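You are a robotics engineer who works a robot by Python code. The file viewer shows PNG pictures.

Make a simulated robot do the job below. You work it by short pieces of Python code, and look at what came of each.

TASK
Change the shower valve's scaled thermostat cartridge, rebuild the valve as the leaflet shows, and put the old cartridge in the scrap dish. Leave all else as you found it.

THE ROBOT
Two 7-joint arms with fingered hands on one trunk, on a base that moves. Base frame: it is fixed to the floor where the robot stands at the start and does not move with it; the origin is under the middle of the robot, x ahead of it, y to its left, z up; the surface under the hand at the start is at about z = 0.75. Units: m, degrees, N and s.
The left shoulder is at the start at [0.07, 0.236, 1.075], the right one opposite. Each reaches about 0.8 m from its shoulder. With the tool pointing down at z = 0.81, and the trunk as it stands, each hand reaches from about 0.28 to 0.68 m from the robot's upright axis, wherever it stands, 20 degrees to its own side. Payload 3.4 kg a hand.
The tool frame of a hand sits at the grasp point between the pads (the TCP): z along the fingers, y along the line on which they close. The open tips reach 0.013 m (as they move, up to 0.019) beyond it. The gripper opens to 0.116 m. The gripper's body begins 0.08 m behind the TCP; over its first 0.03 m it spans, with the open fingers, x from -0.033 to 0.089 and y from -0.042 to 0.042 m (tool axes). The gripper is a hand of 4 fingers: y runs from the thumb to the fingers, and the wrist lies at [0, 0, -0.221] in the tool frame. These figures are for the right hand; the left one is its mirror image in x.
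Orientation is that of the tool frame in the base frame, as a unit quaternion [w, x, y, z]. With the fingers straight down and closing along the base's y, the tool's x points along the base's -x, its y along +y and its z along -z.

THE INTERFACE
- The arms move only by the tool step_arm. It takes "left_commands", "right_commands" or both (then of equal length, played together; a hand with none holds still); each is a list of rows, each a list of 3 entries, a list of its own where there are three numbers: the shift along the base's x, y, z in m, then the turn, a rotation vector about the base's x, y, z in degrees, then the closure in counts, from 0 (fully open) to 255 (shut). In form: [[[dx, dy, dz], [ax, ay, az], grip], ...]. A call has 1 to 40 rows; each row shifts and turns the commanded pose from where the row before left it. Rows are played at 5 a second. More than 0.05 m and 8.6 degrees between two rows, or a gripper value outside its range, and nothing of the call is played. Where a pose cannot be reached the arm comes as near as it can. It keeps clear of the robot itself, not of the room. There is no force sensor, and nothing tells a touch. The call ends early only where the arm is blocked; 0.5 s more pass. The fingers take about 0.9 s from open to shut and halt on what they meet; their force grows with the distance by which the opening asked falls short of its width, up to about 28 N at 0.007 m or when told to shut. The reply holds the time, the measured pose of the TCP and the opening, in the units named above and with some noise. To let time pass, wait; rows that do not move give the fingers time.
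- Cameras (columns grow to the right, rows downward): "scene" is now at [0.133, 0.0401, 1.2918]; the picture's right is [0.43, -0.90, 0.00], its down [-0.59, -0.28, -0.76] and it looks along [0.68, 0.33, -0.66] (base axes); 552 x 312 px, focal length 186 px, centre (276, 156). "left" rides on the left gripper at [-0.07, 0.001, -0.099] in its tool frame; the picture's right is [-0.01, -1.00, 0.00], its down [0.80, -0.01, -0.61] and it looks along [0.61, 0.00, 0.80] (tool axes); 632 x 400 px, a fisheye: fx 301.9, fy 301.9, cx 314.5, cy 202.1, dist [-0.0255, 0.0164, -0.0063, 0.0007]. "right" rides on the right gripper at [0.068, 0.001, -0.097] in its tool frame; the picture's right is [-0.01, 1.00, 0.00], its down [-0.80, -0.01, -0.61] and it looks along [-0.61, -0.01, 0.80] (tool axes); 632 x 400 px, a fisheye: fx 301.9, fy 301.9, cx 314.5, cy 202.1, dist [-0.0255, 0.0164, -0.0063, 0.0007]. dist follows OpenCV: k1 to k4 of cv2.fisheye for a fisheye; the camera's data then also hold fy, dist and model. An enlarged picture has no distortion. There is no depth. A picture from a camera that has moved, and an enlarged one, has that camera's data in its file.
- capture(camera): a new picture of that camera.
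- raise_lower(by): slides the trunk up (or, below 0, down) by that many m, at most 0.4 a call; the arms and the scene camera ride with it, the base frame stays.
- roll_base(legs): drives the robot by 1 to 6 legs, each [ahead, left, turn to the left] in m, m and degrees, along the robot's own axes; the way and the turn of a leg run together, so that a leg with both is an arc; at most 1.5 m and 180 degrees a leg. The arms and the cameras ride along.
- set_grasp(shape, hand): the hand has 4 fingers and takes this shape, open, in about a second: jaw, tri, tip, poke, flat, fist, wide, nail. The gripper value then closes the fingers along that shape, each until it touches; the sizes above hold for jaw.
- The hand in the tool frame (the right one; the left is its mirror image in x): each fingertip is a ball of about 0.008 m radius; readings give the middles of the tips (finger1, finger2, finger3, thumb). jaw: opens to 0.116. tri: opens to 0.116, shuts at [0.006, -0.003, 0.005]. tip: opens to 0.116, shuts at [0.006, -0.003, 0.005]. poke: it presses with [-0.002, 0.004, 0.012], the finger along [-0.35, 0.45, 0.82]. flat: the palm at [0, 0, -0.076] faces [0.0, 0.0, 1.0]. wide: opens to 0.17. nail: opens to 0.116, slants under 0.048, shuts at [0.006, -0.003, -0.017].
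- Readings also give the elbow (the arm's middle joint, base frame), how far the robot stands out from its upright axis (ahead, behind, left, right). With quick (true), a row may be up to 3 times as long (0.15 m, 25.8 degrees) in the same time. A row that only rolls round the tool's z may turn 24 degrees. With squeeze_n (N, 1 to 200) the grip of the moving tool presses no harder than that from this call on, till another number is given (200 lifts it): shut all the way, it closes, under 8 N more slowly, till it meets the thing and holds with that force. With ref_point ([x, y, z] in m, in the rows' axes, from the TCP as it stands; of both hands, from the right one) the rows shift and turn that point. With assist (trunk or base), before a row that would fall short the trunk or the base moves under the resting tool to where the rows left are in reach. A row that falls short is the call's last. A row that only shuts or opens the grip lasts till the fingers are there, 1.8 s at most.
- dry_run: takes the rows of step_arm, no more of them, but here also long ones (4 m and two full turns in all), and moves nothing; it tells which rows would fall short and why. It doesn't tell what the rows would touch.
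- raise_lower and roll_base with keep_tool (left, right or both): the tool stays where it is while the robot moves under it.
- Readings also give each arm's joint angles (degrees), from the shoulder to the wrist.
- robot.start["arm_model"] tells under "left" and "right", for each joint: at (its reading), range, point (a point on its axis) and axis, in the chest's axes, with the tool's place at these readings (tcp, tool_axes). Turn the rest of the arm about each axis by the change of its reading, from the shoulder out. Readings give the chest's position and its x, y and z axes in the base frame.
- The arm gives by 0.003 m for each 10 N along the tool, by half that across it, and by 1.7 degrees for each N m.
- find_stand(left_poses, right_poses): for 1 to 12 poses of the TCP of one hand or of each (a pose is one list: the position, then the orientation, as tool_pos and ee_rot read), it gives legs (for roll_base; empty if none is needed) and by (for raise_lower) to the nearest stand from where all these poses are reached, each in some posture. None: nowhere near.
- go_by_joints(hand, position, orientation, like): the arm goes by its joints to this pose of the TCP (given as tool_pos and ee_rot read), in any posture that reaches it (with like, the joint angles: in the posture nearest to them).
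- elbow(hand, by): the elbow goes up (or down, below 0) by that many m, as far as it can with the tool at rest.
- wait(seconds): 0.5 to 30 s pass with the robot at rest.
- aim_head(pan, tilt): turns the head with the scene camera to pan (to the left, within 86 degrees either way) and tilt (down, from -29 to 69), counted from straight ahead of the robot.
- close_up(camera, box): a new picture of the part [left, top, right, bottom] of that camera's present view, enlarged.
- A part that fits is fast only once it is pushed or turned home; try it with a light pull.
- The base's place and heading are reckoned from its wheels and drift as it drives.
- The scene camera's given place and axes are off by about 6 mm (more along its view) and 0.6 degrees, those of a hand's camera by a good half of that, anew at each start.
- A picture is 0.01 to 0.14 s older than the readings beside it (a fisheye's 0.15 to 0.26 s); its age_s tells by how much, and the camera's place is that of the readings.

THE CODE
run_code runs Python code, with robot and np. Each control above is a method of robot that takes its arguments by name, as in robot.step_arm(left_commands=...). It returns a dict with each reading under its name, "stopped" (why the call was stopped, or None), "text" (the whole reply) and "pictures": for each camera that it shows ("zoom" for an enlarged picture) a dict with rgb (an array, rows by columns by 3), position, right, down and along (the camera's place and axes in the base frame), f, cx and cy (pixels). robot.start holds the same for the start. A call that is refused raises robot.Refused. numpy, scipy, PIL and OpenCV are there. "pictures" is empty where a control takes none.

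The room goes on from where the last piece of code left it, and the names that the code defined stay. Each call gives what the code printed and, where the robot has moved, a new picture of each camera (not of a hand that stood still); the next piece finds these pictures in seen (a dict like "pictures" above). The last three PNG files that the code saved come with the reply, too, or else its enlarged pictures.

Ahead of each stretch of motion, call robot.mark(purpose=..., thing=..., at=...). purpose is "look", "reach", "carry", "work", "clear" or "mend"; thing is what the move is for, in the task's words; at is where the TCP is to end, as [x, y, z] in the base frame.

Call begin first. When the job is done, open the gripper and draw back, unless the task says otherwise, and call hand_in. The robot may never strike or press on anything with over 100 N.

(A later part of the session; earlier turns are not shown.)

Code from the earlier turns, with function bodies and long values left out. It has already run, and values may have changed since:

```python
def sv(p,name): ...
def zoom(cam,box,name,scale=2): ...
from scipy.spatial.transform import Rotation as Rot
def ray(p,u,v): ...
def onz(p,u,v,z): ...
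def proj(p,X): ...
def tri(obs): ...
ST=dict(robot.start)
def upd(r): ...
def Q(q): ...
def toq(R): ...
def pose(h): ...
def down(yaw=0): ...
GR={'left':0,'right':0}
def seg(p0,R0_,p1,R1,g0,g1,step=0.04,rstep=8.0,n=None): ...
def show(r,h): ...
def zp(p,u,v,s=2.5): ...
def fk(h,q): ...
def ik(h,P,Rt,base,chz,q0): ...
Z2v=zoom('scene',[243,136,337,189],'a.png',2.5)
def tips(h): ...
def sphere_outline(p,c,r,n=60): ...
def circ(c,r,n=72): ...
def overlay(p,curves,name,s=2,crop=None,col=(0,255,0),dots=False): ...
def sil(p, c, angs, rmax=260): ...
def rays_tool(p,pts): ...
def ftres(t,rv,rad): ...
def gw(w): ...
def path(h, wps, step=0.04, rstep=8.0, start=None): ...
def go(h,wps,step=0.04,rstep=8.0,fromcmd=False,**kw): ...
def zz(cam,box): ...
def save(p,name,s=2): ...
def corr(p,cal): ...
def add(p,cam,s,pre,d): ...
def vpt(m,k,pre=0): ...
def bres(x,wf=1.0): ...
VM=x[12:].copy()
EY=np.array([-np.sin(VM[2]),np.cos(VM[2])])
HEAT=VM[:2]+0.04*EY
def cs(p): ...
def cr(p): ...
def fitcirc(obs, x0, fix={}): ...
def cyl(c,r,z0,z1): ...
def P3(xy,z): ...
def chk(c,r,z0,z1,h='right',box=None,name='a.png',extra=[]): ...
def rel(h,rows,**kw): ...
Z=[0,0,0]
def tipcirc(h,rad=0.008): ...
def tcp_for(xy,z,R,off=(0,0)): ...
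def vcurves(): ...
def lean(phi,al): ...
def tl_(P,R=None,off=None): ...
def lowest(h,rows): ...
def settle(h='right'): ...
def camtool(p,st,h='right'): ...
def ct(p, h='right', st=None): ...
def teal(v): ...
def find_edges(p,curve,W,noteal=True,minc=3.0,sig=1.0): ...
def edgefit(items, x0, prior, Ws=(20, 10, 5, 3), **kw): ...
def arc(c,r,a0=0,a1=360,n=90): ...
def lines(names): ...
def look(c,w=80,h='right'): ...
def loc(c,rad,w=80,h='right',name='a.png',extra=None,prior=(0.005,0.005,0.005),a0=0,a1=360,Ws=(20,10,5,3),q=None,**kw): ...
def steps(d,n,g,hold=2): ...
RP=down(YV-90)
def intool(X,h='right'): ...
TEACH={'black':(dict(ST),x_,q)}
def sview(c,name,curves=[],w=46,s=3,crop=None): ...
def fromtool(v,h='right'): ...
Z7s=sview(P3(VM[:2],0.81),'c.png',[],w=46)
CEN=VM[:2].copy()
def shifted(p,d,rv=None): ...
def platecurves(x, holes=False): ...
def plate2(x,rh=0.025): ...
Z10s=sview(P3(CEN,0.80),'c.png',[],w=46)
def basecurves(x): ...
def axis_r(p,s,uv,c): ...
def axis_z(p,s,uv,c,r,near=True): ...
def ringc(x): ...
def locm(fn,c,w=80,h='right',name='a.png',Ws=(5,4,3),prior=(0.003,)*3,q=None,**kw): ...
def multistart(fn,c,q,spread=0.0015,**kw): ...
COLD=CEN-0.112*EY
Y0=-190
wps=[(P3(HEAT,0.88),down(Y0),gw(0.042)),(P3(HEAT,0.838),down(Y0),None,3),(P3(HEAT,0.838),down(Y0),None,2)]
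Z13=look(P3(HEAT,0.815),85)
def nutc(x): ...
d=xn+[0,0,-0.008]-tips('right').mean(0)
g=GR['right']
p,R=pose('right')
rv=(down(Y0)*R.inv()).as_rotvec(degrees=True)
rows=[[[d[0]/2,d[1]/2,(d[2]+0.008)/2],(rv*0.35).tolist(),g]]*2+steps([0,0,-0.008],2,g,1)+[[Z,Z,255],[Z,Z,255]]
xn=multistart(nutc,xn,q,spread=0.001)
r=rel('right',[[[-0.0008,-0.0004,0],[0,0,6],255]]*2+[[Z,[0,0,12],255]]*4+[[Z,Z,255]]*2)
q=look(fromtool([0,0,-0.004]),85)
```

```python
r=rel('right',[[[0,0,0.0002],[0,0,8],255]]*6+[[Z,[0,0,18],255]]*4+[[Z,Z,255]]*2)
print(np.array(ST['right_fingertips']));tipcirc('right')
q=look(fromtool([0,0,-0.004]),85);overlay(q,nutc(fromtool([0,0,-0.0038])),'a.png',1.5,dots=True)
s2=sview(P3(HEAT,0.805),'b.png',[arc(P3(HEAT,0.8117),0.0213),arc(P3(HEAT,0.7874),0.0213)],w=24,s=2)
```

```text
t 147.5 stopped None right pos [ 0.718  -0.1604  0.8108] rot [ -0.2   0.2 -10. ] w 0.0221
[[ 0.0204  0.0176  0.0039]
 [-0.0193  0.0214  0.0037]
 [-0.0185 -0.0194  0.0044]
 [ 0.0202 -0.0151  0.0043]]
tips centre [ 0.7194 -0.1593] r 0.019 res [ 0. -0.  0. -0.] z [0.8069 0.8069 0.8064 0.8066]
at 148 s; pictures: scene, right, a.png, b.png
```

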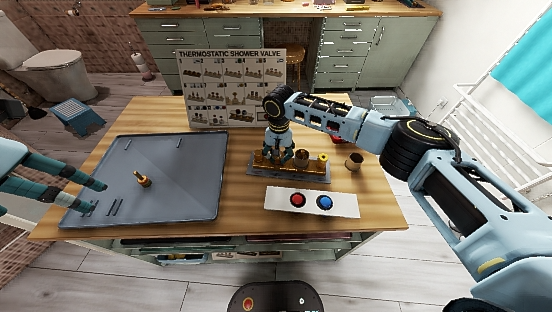

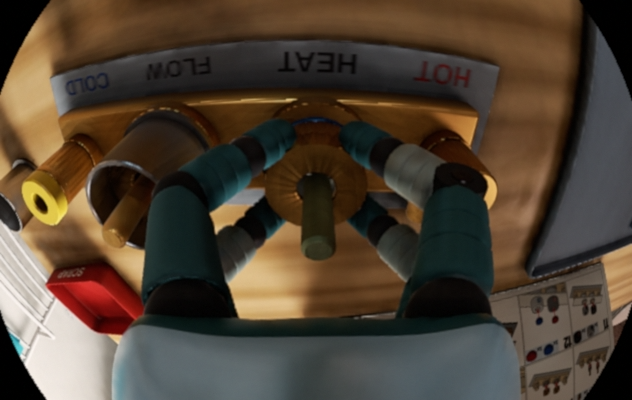

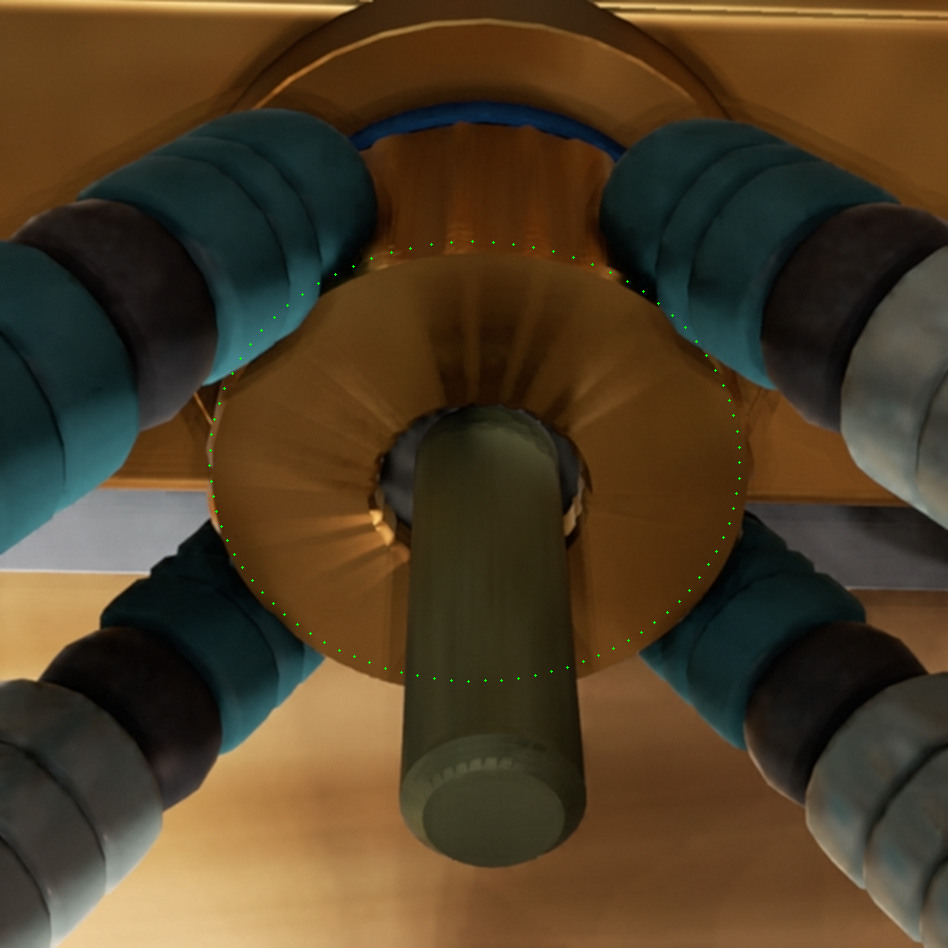

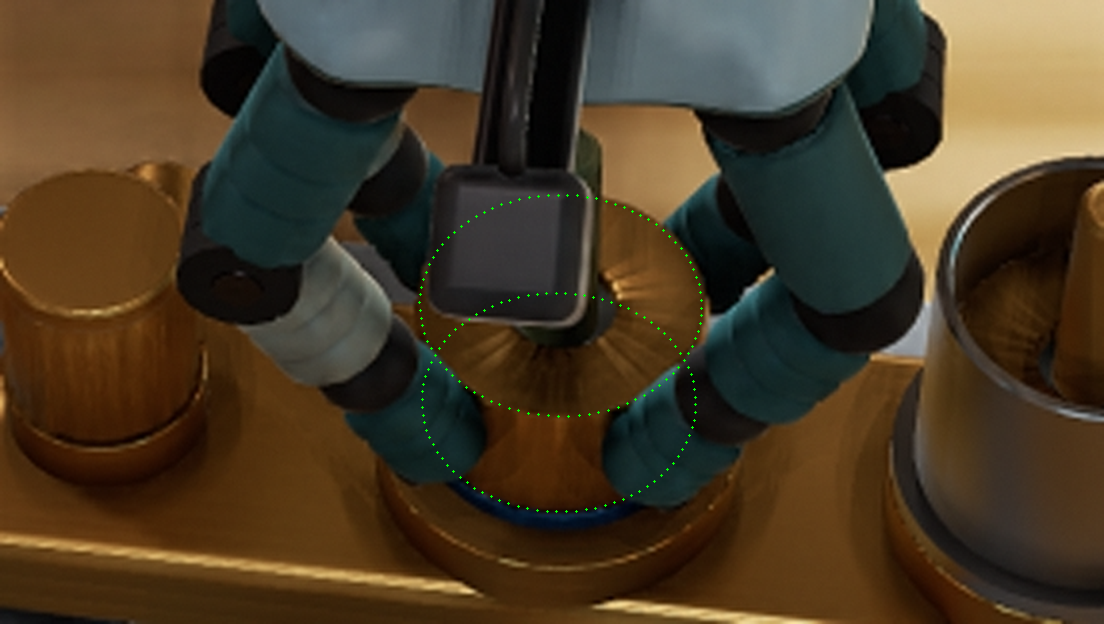

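```python
r=rel('right',steps([0.0005,0,0.005],3,255,2))
print(np.array(ST['right_fingertips']))
q=look(fromtool([0,0,-0.004]),85);overlay(q,nutc(fromtool([0,0,-0.0038])),'a.png',1.5,dots=True)
s2=sview(P3(HEAT,0.805),'b.png',[arc(P3(HEAT,0.8117),0.0213),arc(P3(HEAT,0.7874),0.0213)],w=24,s=2)
```

```text
t 149.2 stopped None right pos [ 0.7193 -0.1609  0.8112] rot [ -0.3   0.3 -10. ] w 0.022
[[ 0.0186  0.0166  0.004 ]
 [-0.0193  0.0214  0.0037]
 [-0.0185 -0.0194  0.0044]
 [ 0.0192 -0.0157  0.0031]]
at 149 s; pictures: scene, a.png, b.png
```

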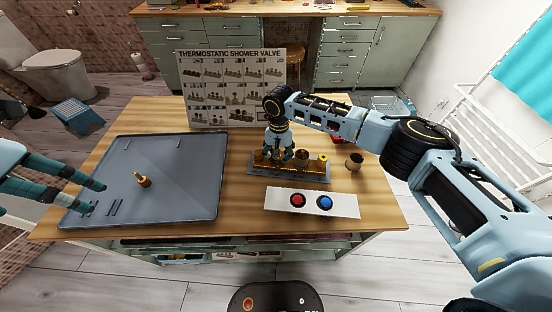

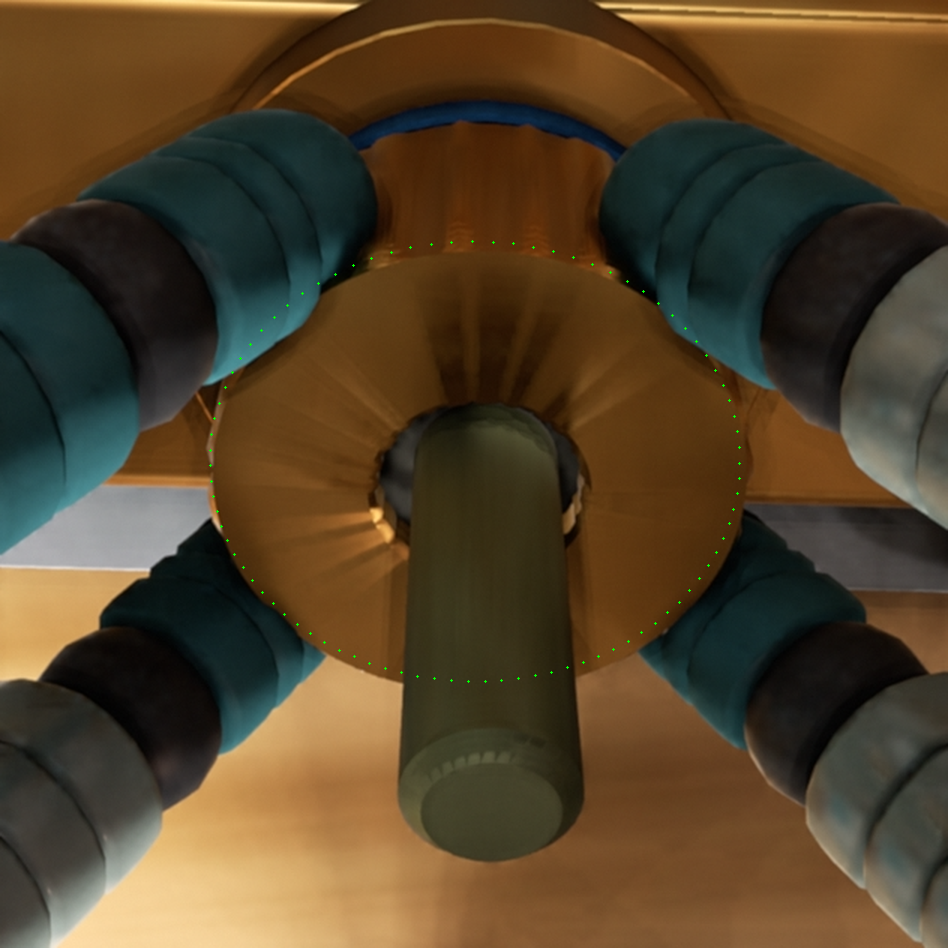

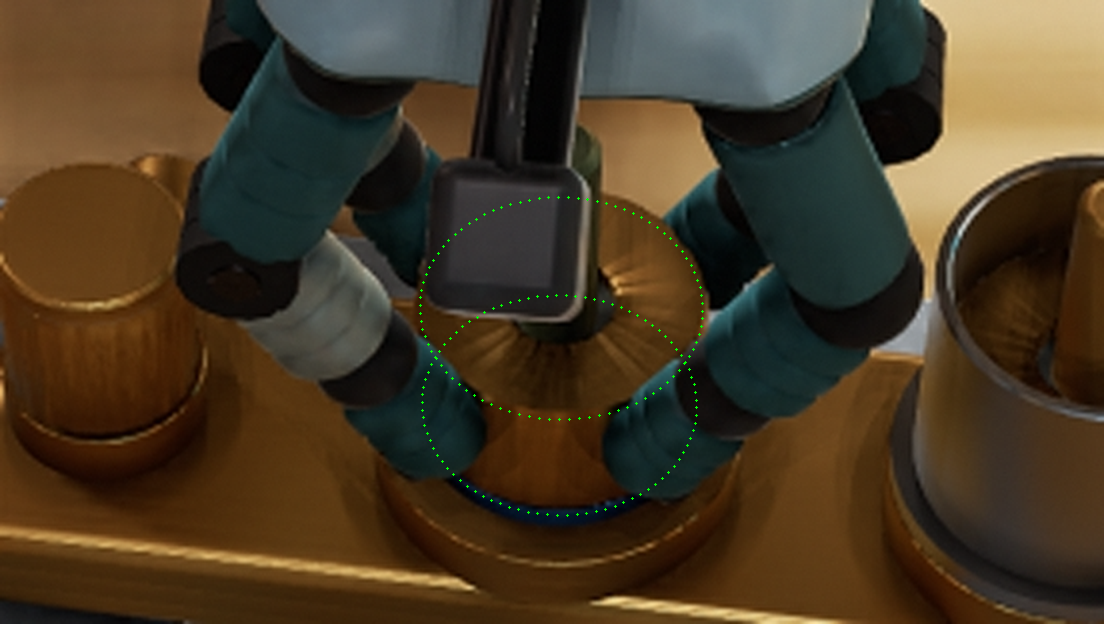

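```python
r=rel('right',steps([-0.0003,0,-0.0042],2,255,0)+[[Z,[0,0,15],255]]*6+[[Z,Z,255]]*2)
print(np.array(ST['right_fingertips']),ST['right_joint angles'])
q=look(fromtool([0,0,-0.004]),85);overlay(q,nutc(fromtool([0,0,-0.0038])),'a.png',1.5,dots=True)
s2=sview(P3(CEN,0.79),'b.png',[arc(P3(HEAT,0.8117),0.0213),arc(P3(HEAT,0.7874),0.0213),arc(P3(CEN+0.112*EY,0.815),0.015)]+lines([('bafl','bafr'),('bafl','babl'),('bafr','babr')]),w=46,s=3)
```

```text
t 151.8 stopped None right pos [ 0.7198 -0.1609  0.8102] rot [-0.1  0.1 79.7] w 0.022
[[ 0.0195  0.0182  0.0038]
 [-0.0193  0.0214  0.0037]
 [-0.0188 -0.0191  0.0033]
 [ 0.0186 -0.0149  0.0038]] [78.8, 10.7, -90.4, 64.7, 80.9, -83.2, -117.1]
at 152 s; pictures: scene, right, a.png, b.png
```

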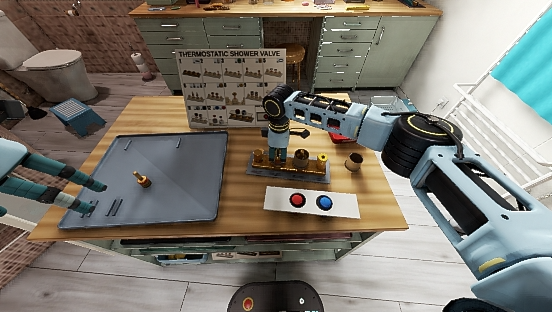

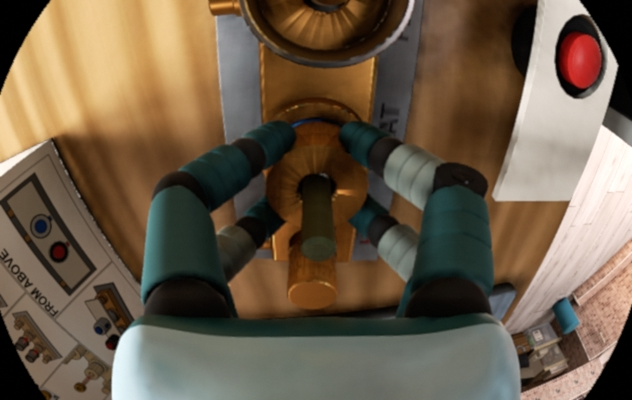

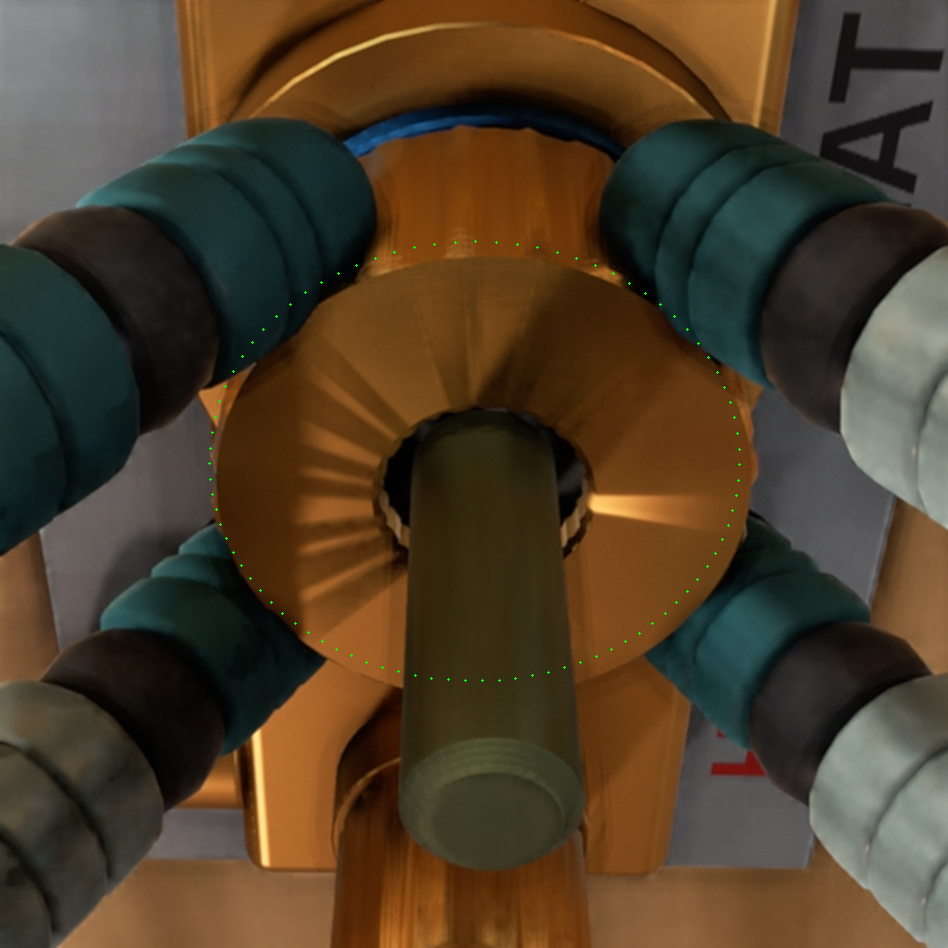

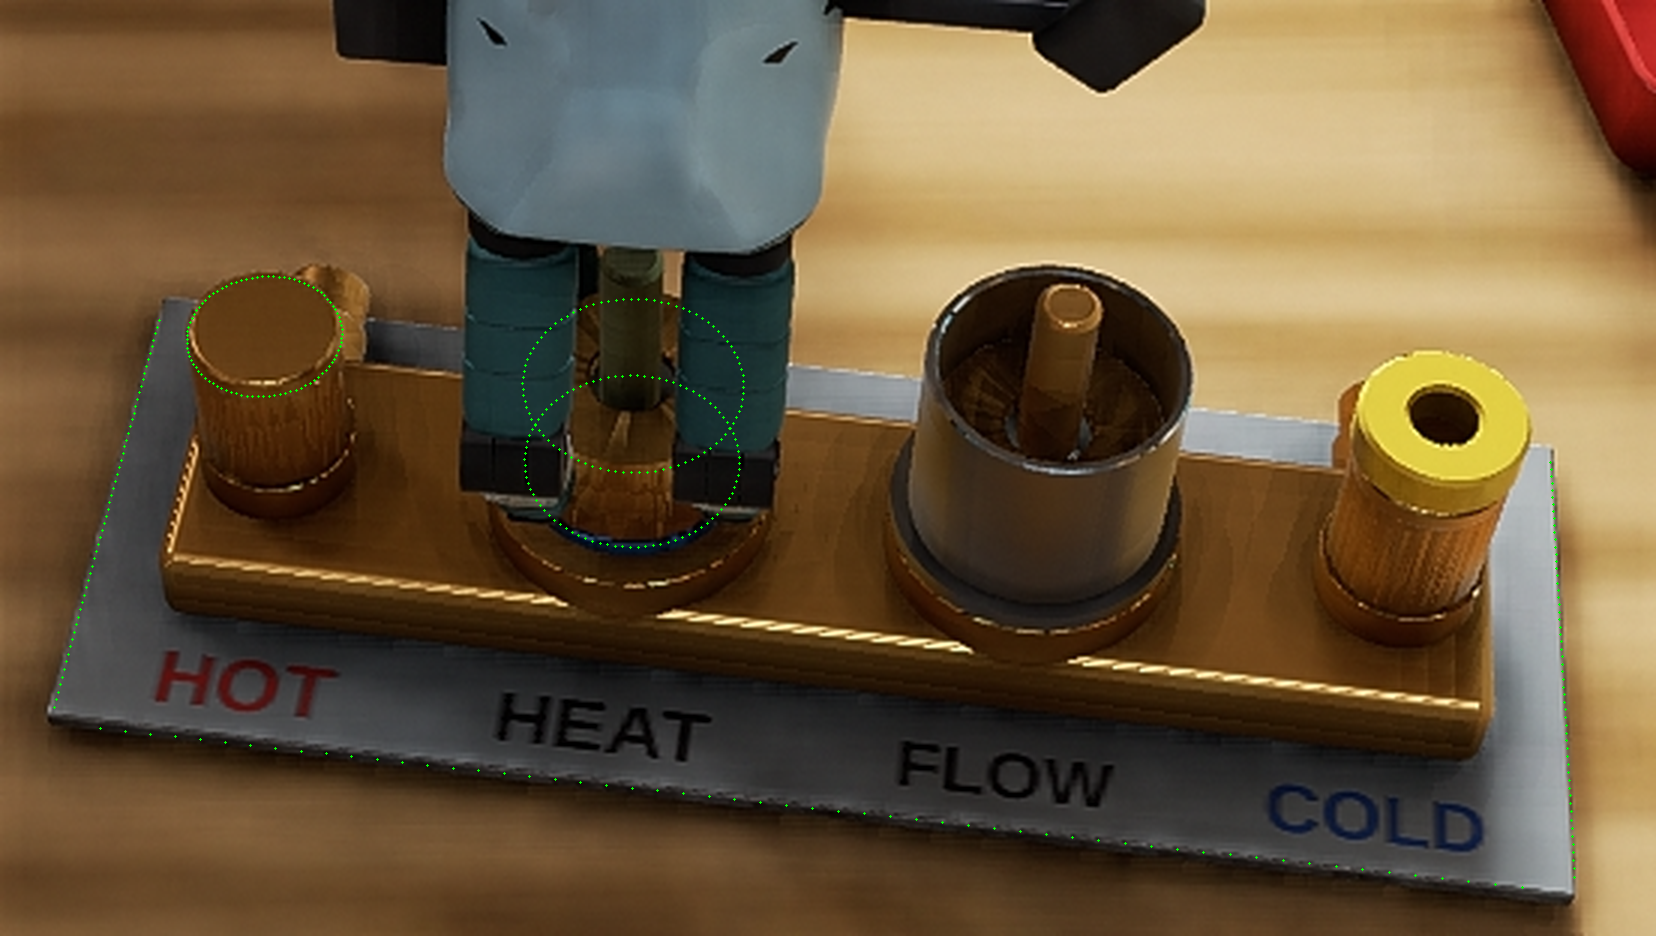

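```python
r=rel('right',[[Z,[0,0,15],255]]*3+steps([0,0,0.003],2,255,2))
print(np.array(ST['right_fingertips']),ST['right_joint angles'])
q=look(fromtool([0,0,-0.004]),85);overlay(q,nutc(fromtool([0,0,-0.0038])),'a.png',1.5,dots=True)
def vchk(name='b.png',extra=[]):
    return sview(P3(CEN,0.79),name,extra+[arc(P3(CEN+0.112*EY,0.815),0.015)]+lines([('bafl','bafr'),('bafl','babl'),('bafr','babr')]),w=46,s=3)
s2=vchk(extra=[arc(P3(HEAT,0.8117),0.0213),arc(P3(HEAT,0.7874),0.0213)])
```

```text
t 153.9 stopped None right pos [ 0.722  -0.161   0.8111] rot [  0.4  -0.3 125. ] w 0.022
[[ 0.0189  0.0167  0.0038]
 [-0.0193  0.0214  0.0037]
 [-0.0184 -0.0196  0.004 ]
 [ 0.019  -0.0159  0.0031]] [79.9, 11.2, -91.8, 65.4, 82.6, -82.3, -162.1]
at 154 s; pictures: scene, right, a.png, b.png
```

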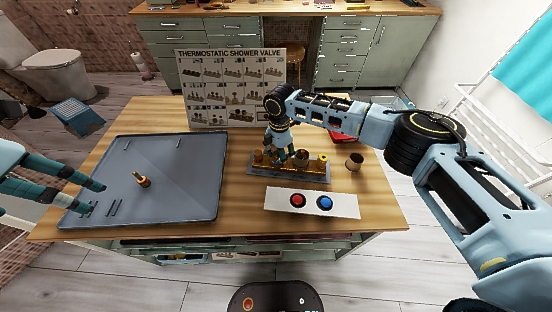

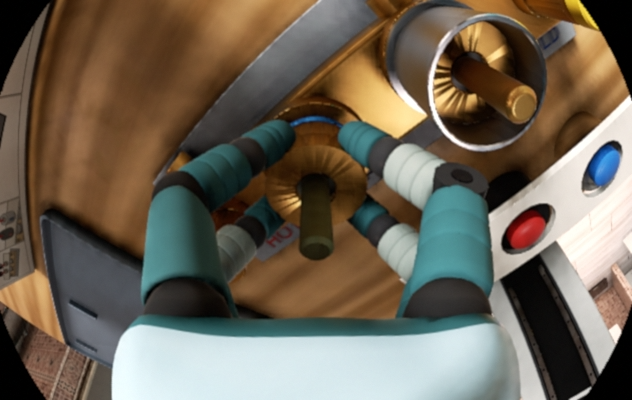

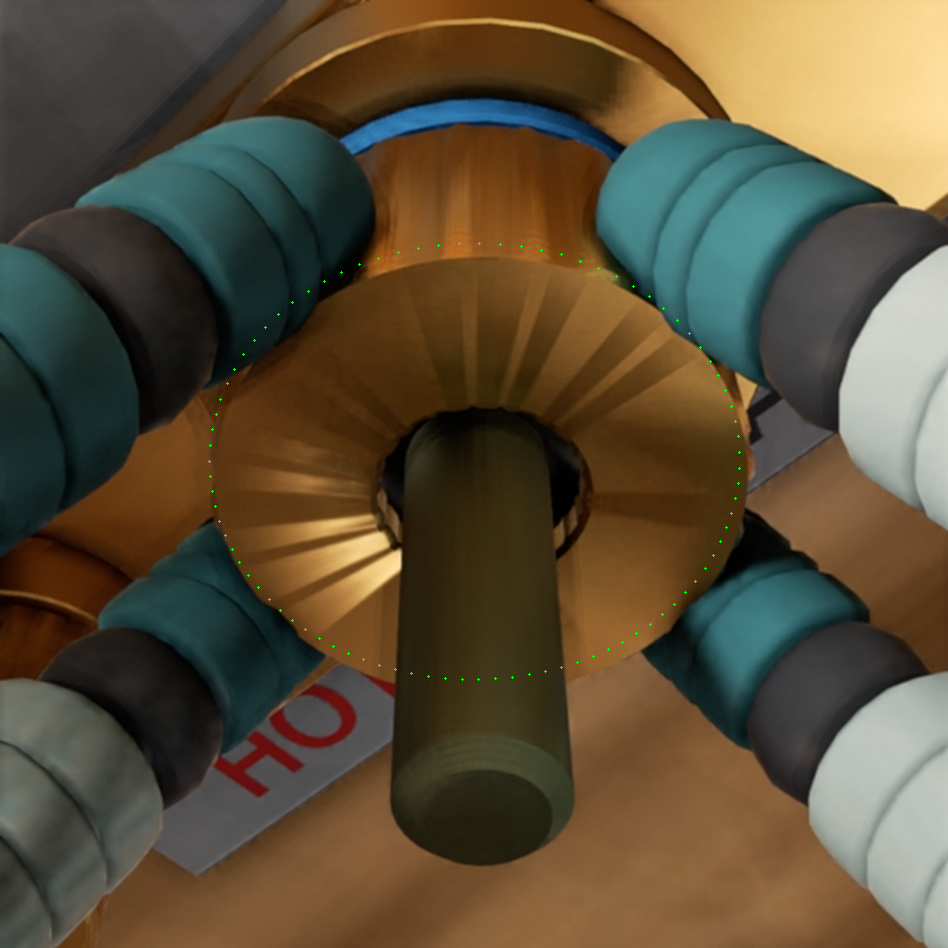

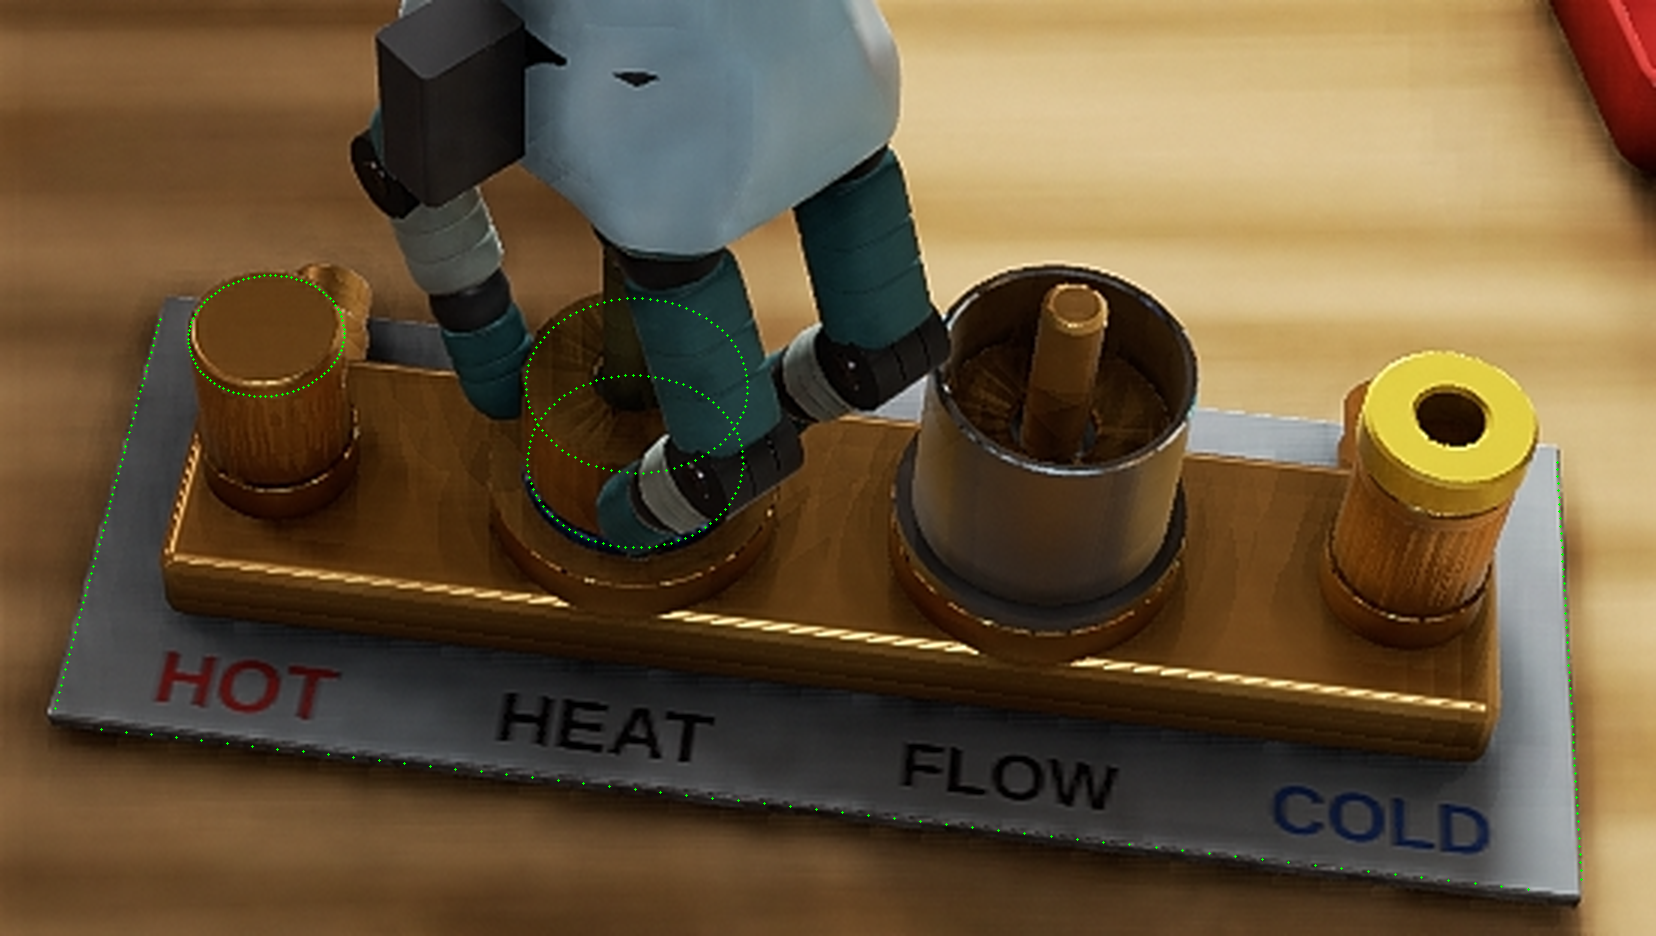

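```python
def basefit(q):
    def fn(x):
        R=Rot.from_euler('z',x[2]);W,L=0.054,0.15;c=np.array([x[0],x[1],0.7528])
        return [R.apply(k)+c for k in (np.linspace([-W,-L,0],[-W,L,0],120)[2:-2],np.linspace([-W,-L,0],[W,-L,0],50)[2:-2],np.linspace([-W,L,0],[W,L,0],50)[2:-2])]
    x,inf=edgefit([(q,fn)],VM[:3],[0.005,0.005,0.03],Ws=(5,3,2));return np.round((x[:2]-VM[:2])*1000,1),round(np.degrees(x[2]-VM[2]),2),inf
for nm,qq in (('Z2v',cs(Z2v)),('Z7s',Z7s),('Z10s',Z10s),('now',s2)): print(nm,basefit(qq))
r=rel('right',steps([-0.001,0,0.003],2,255,2))
q=look(fromtool([0,0,-0.004]),85);overlay(q,nutc(fromtool([0,0,-0.0038])),'a.png',1.5,dots=True)
s2=vchk(extra=[arc(P3(HEAT,0.8117),0.0213),arc(P3(HEAT,0.7874),0.0213)]);print(basefit(s2))
```

```text
Z2v (array([-0.8,  0.4]), np.float64(-0.06), {'n': 168, 'inl': 166, 'med': 0.28})
Z7s (array([-1. ,  0.7]), np.float64(-0.19), {'n': 112, 'inl': 107, 'med': 0.26})
Z10s (array([-0.8,  0.5]), np.float64(-0.11), {'n': 134, 'inl': 133, 'med': 0.23})
now (array([0.3, 0.6]), np.float64(-0.47), {'n': 207, 'inl': 206, 'med': 0.29})
t 154.8 stopped None right pos [ 0.7216 -0.1609  0.8114] rot [  0.4  -0.1 125. ] w 0.0216
(array([0.3, 0.5]), np.float64(-0.49), {'n': 208, 'inl': 207, 'med': 0.28})
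at 155 s; pictures: scene, a.png, b.png
```

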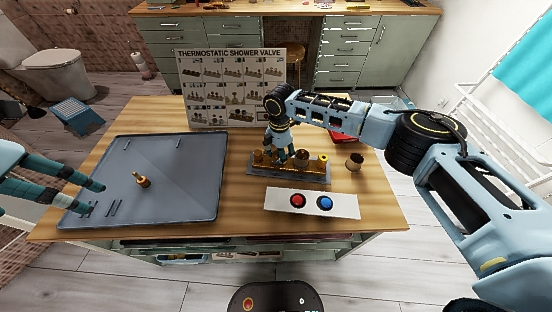

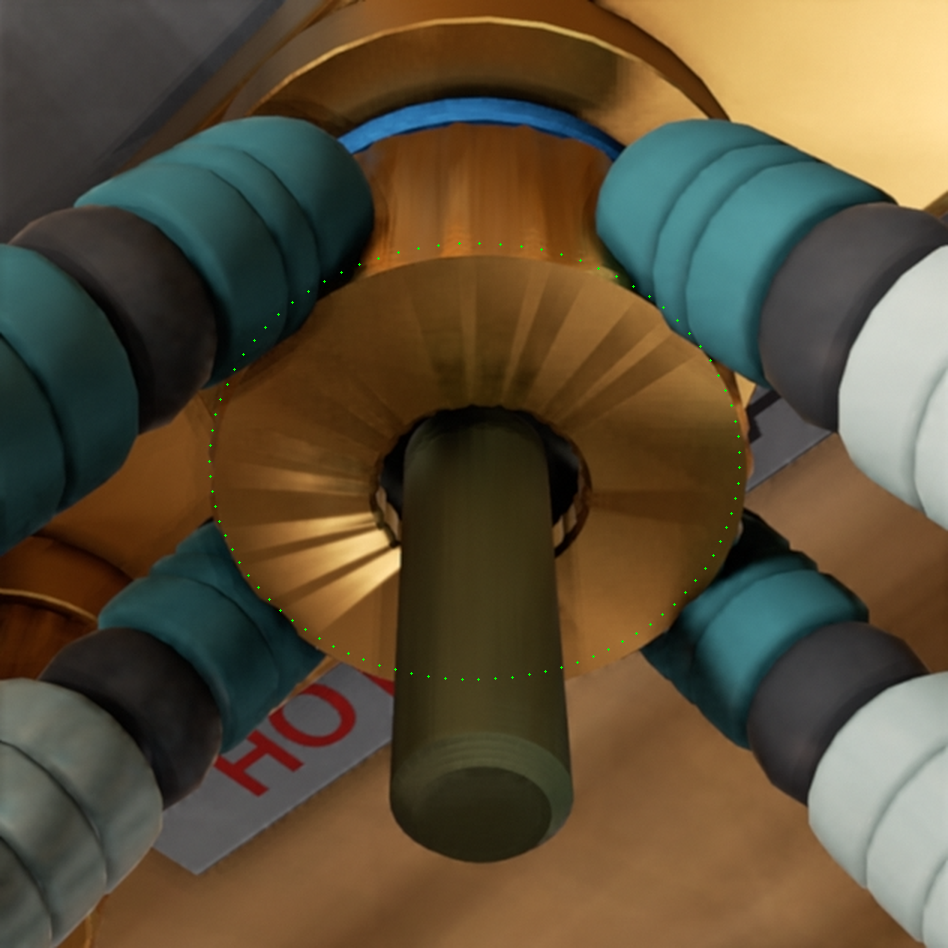

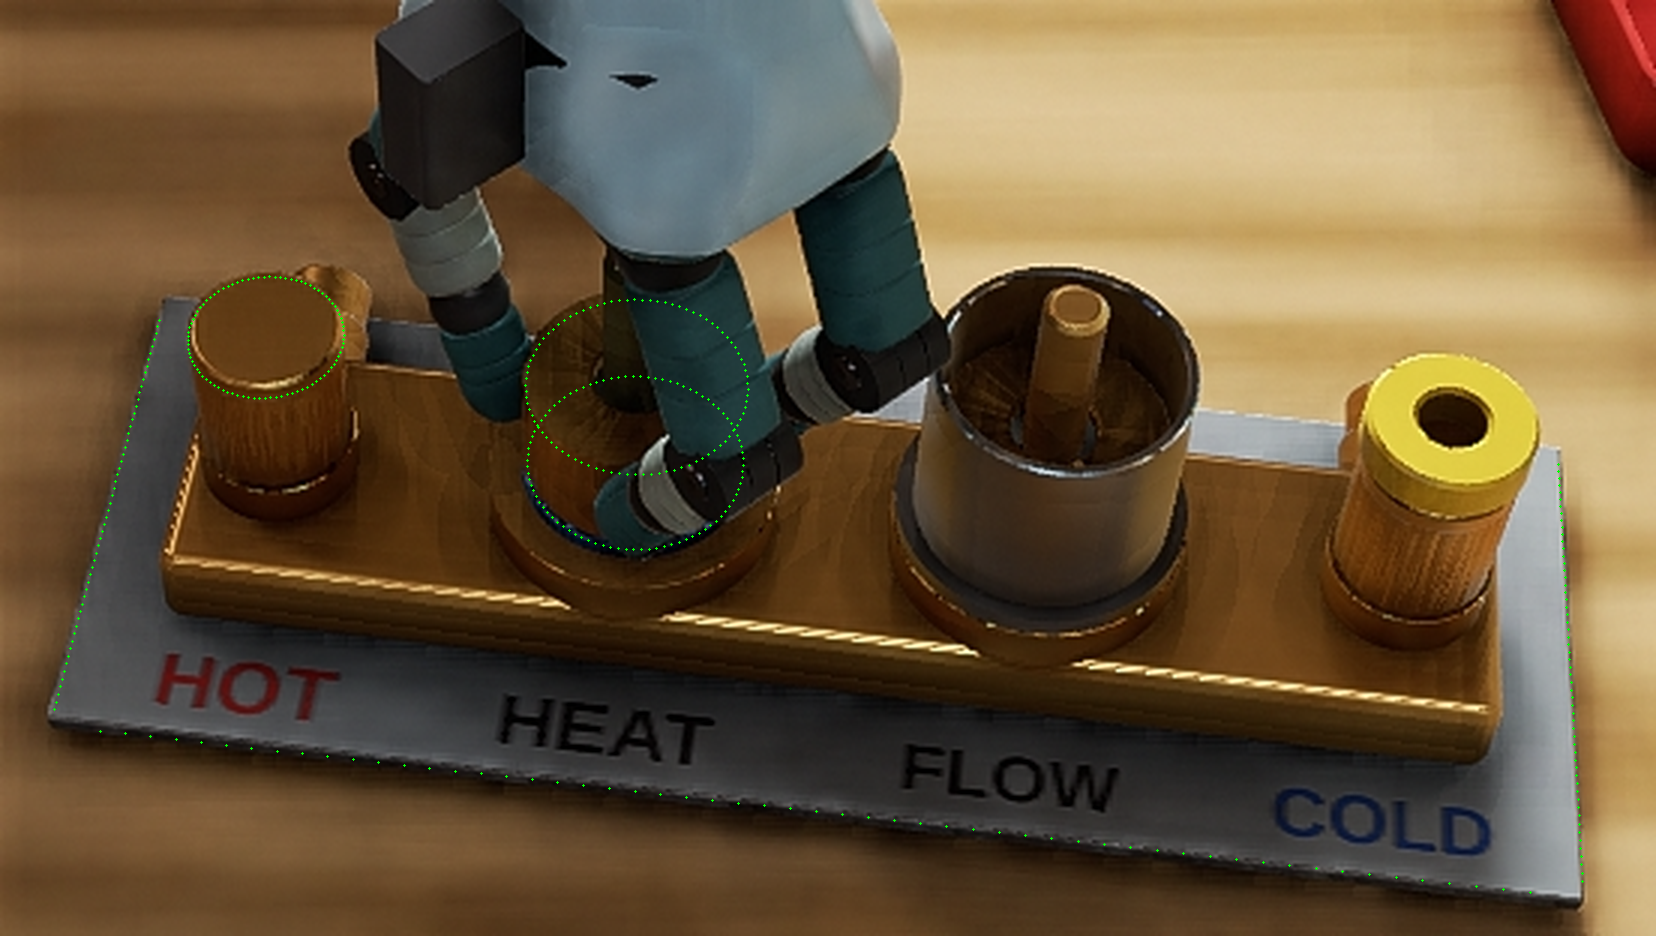

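```python
g=gw(0.039)
r=rel('right',steps([0,0,-0.006],2,255,1)+[[Z,Z,g]]);print(np.array(ST['right_fingertips']))
q=look(fromtool([0,0,-0.004]),85);xn=multistart(nutc,fromtool([-0.001,0,-0.002]),q,spread=0.0012);print(intool(xn));overlay(q,nutc(xn),'a.png',1.5,dots=True)
```

```text
t 156.8 stopped None right pos [ 0.7192 -0.16    0.8126] rot [  0.4  -0.3 125. ] w 0.0399
[[ 0.0192  0.0269  0.0046]
 [-0.0192  0.0283  0.0041]
 [-0.0195 -0.0274  0.0055]
 [ 0.0194 -0.0278  0.0043]]
loc [ 0.7206 -0.1608  0.8165] {'n': 75, 'inl': 69, 'med': 0.33}
[ 0.0014 -0.0007 -0.0039]
at 157 s; pictures: scene, right, a.png
```

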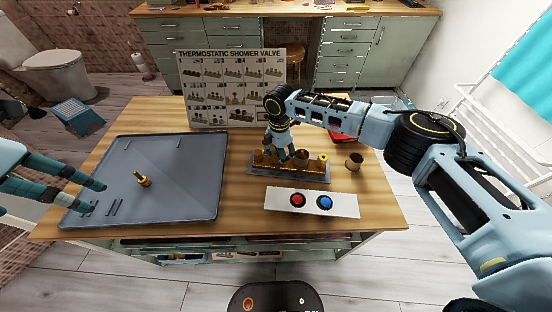

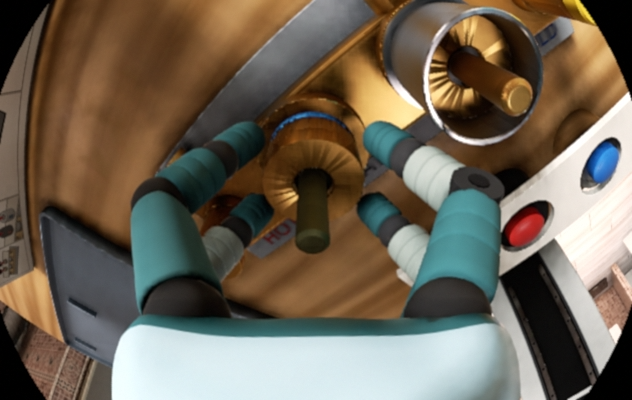

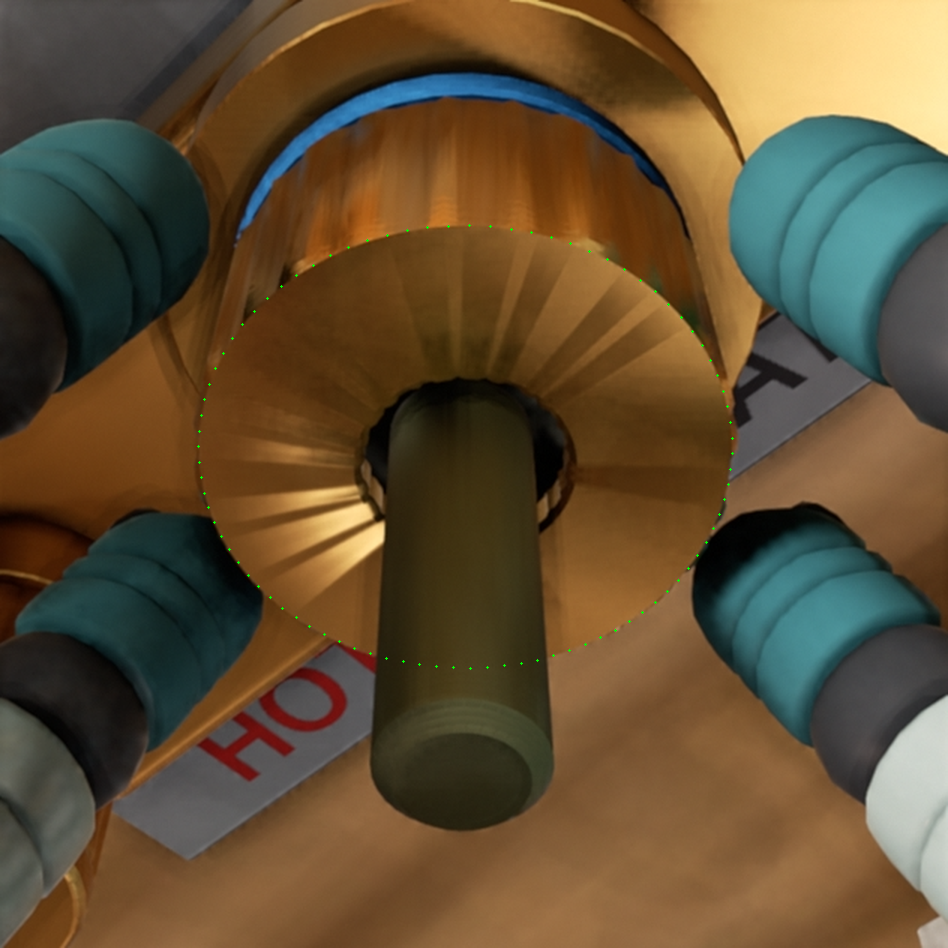

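```python
def nutboss(q,c,a0,a1,name=None):
    def fn(x): return [arc(x[:3],0.0212),arc([x[3],x[4],x[5]],0.0285,a0,a1,60),arc([x[3],x[4],x[5]+0.002],0.0222,a0+25,a1-25,40)]
    best=None
    for dz in (-0.002,0,0.002):
        x,inf=edgefit([(q,fn)],[*c,c[0],c[1],c[2]-0.031+dz],[0.002]*6,Ws=(6,4,3))
        if best is None or inf['inl']>best[1]['inl']: best=(x,inf)
    x,inf=best;print(x,'nut-boss',(x[:3]-x[3:])*1000,inf)
    if name: overlay(q,fn(x),name,1.5,dots=True)
    return x
x0_=nutboss(Z13,[0.7211,-0.1596,0.8127],-10-85,-10+85,'a.png')
q=look(fromtool([0,0,0.004]),95);x1_=nutboss(q,xn,305-85,305+85,'b.png')
```

```text
[ 0.7211 -0.1597  0.8127  0.7209 -0.1595  0.7845] nut-boss [ 0.1514 -0.1406 28.1723] {'n': 164, 'inl': 144, 'med': 0.26}
[ 0.7206 -0.1608  0.8164  0.7203 -0.1598  0.7849] nut-boss [ 0.2878 -0.9915 31.5592] {'n': 145, 'inl': 128, 'med': 0.39}
at 157 s; pictures: a.png, b.png
```

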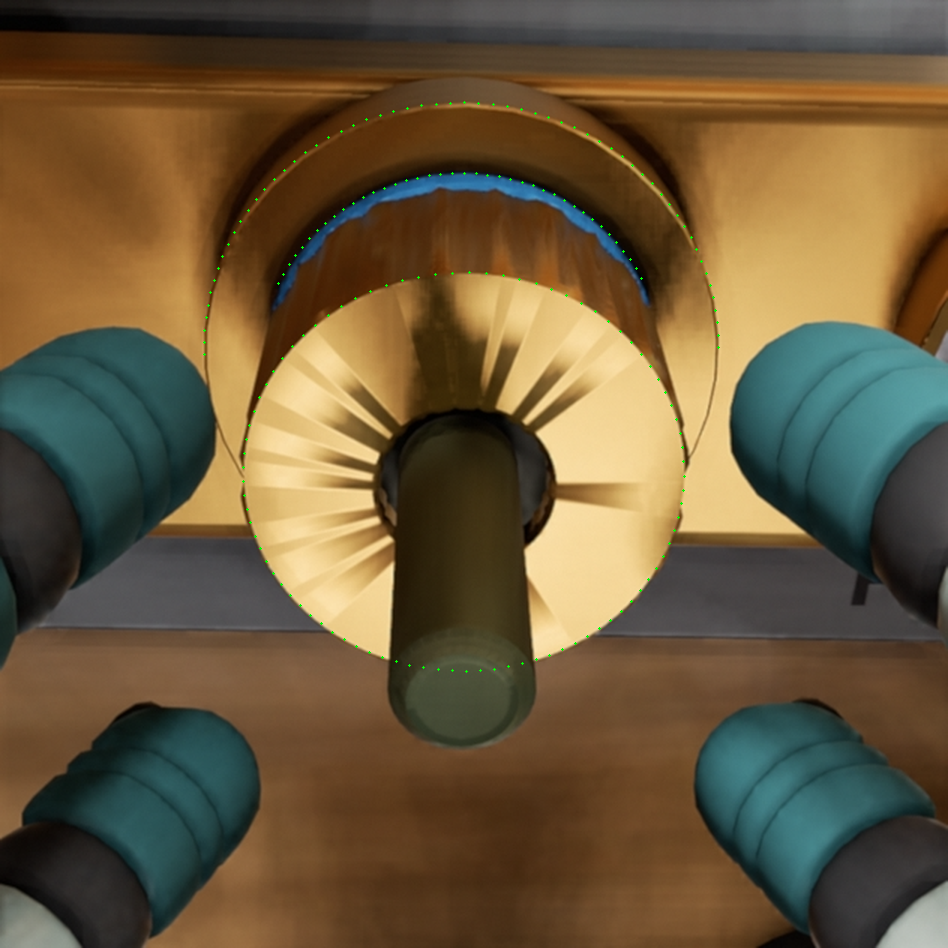

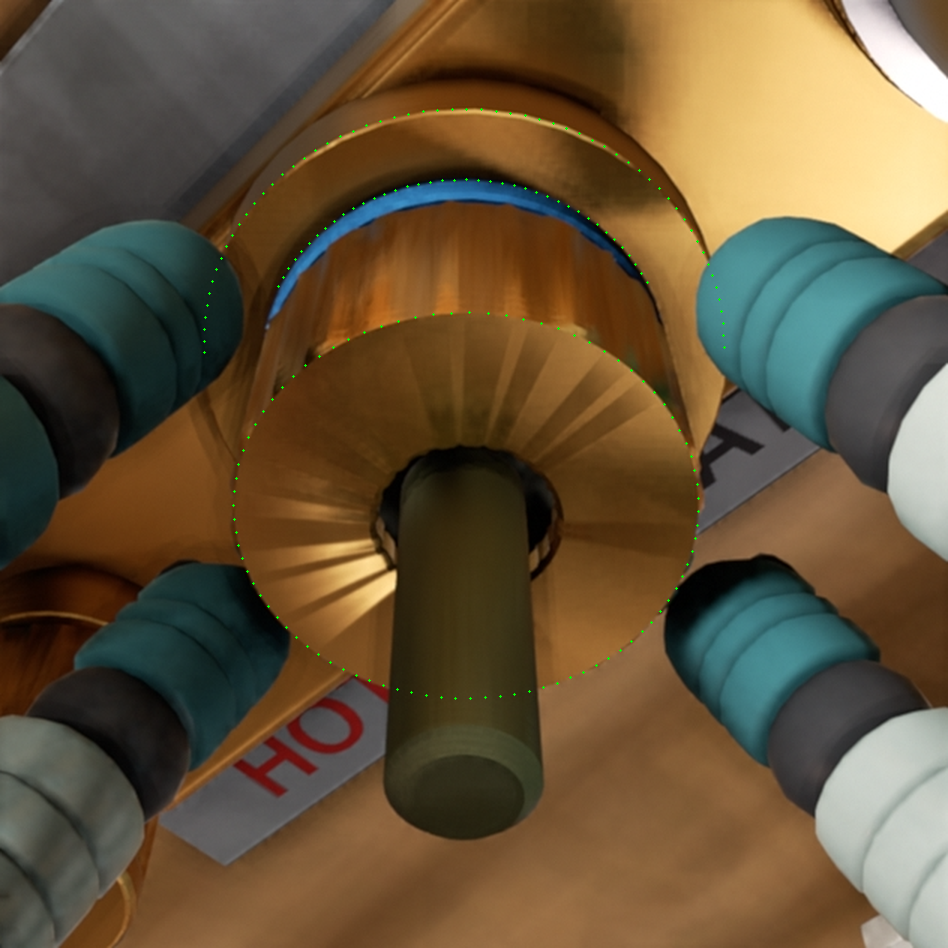

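```python
def wind(total,g,first=(0,0,0),last=(0,0,0),per=23.0):
    s=np.sign(total);mid=total-s*12;n=int(np.ceil(abs(mid)/per))
    return [[list(first),[0,0,s*6],g]]+[[Z,[0,0,mid/n],g]]*n+[[list(last),[0,0,s*6],g]]
robot.mark(purpose='work',thing='cartridge nut',at=P3(HEAT,0.812).tolist())
r=rel('right',wind(-325,g,(0.001,-0.0002,0.004),(0,0,-0.004))+[[Z,Z,g]]*2);print(ST['right_joint angles'])
q=look(fromtool([0,0,0.004]),95);xn=multistart(nutc,fromtool([0,0,-0.003]),q,spread=0.0015);print(intool(xn))
x1_=nutboss(q,xn,-20-85,-20+85,'a.png')
s2=sview(P3(HEAT,0.805),'b.png',[arc(P3(HEAT,0.8117),0.0213),arc(P3(HEAT,0.7874),0.0213),arc(P3(HEAT,0.7814),0.0278)],w=24,s=2)
```

```text
t 160.6 stopped None right pos [ 0.7213 -0.1604  0.813 ] rot [  0.5   0.2 159.9] w 0.0396
[70.7, 9.8, -76.0, 64.9, 68.5, -91.1, 160.6]
loc [ 0.7223 -0.1603  0.8162] {'n': 79, 'inl': 75, 'med': 0.16}
[ 0.0009 -0.0004 -0.0032]
[ 0.7223 -0.1603  0.8162  0.7218 -0.16    0.786 ] nut-boss [ 0.4623 -0.2411 30.1999] {'n': 146, 'inl': 137, 'med': 0.21}
at 161 s; pictures: scene, right, a.png, b.png
```

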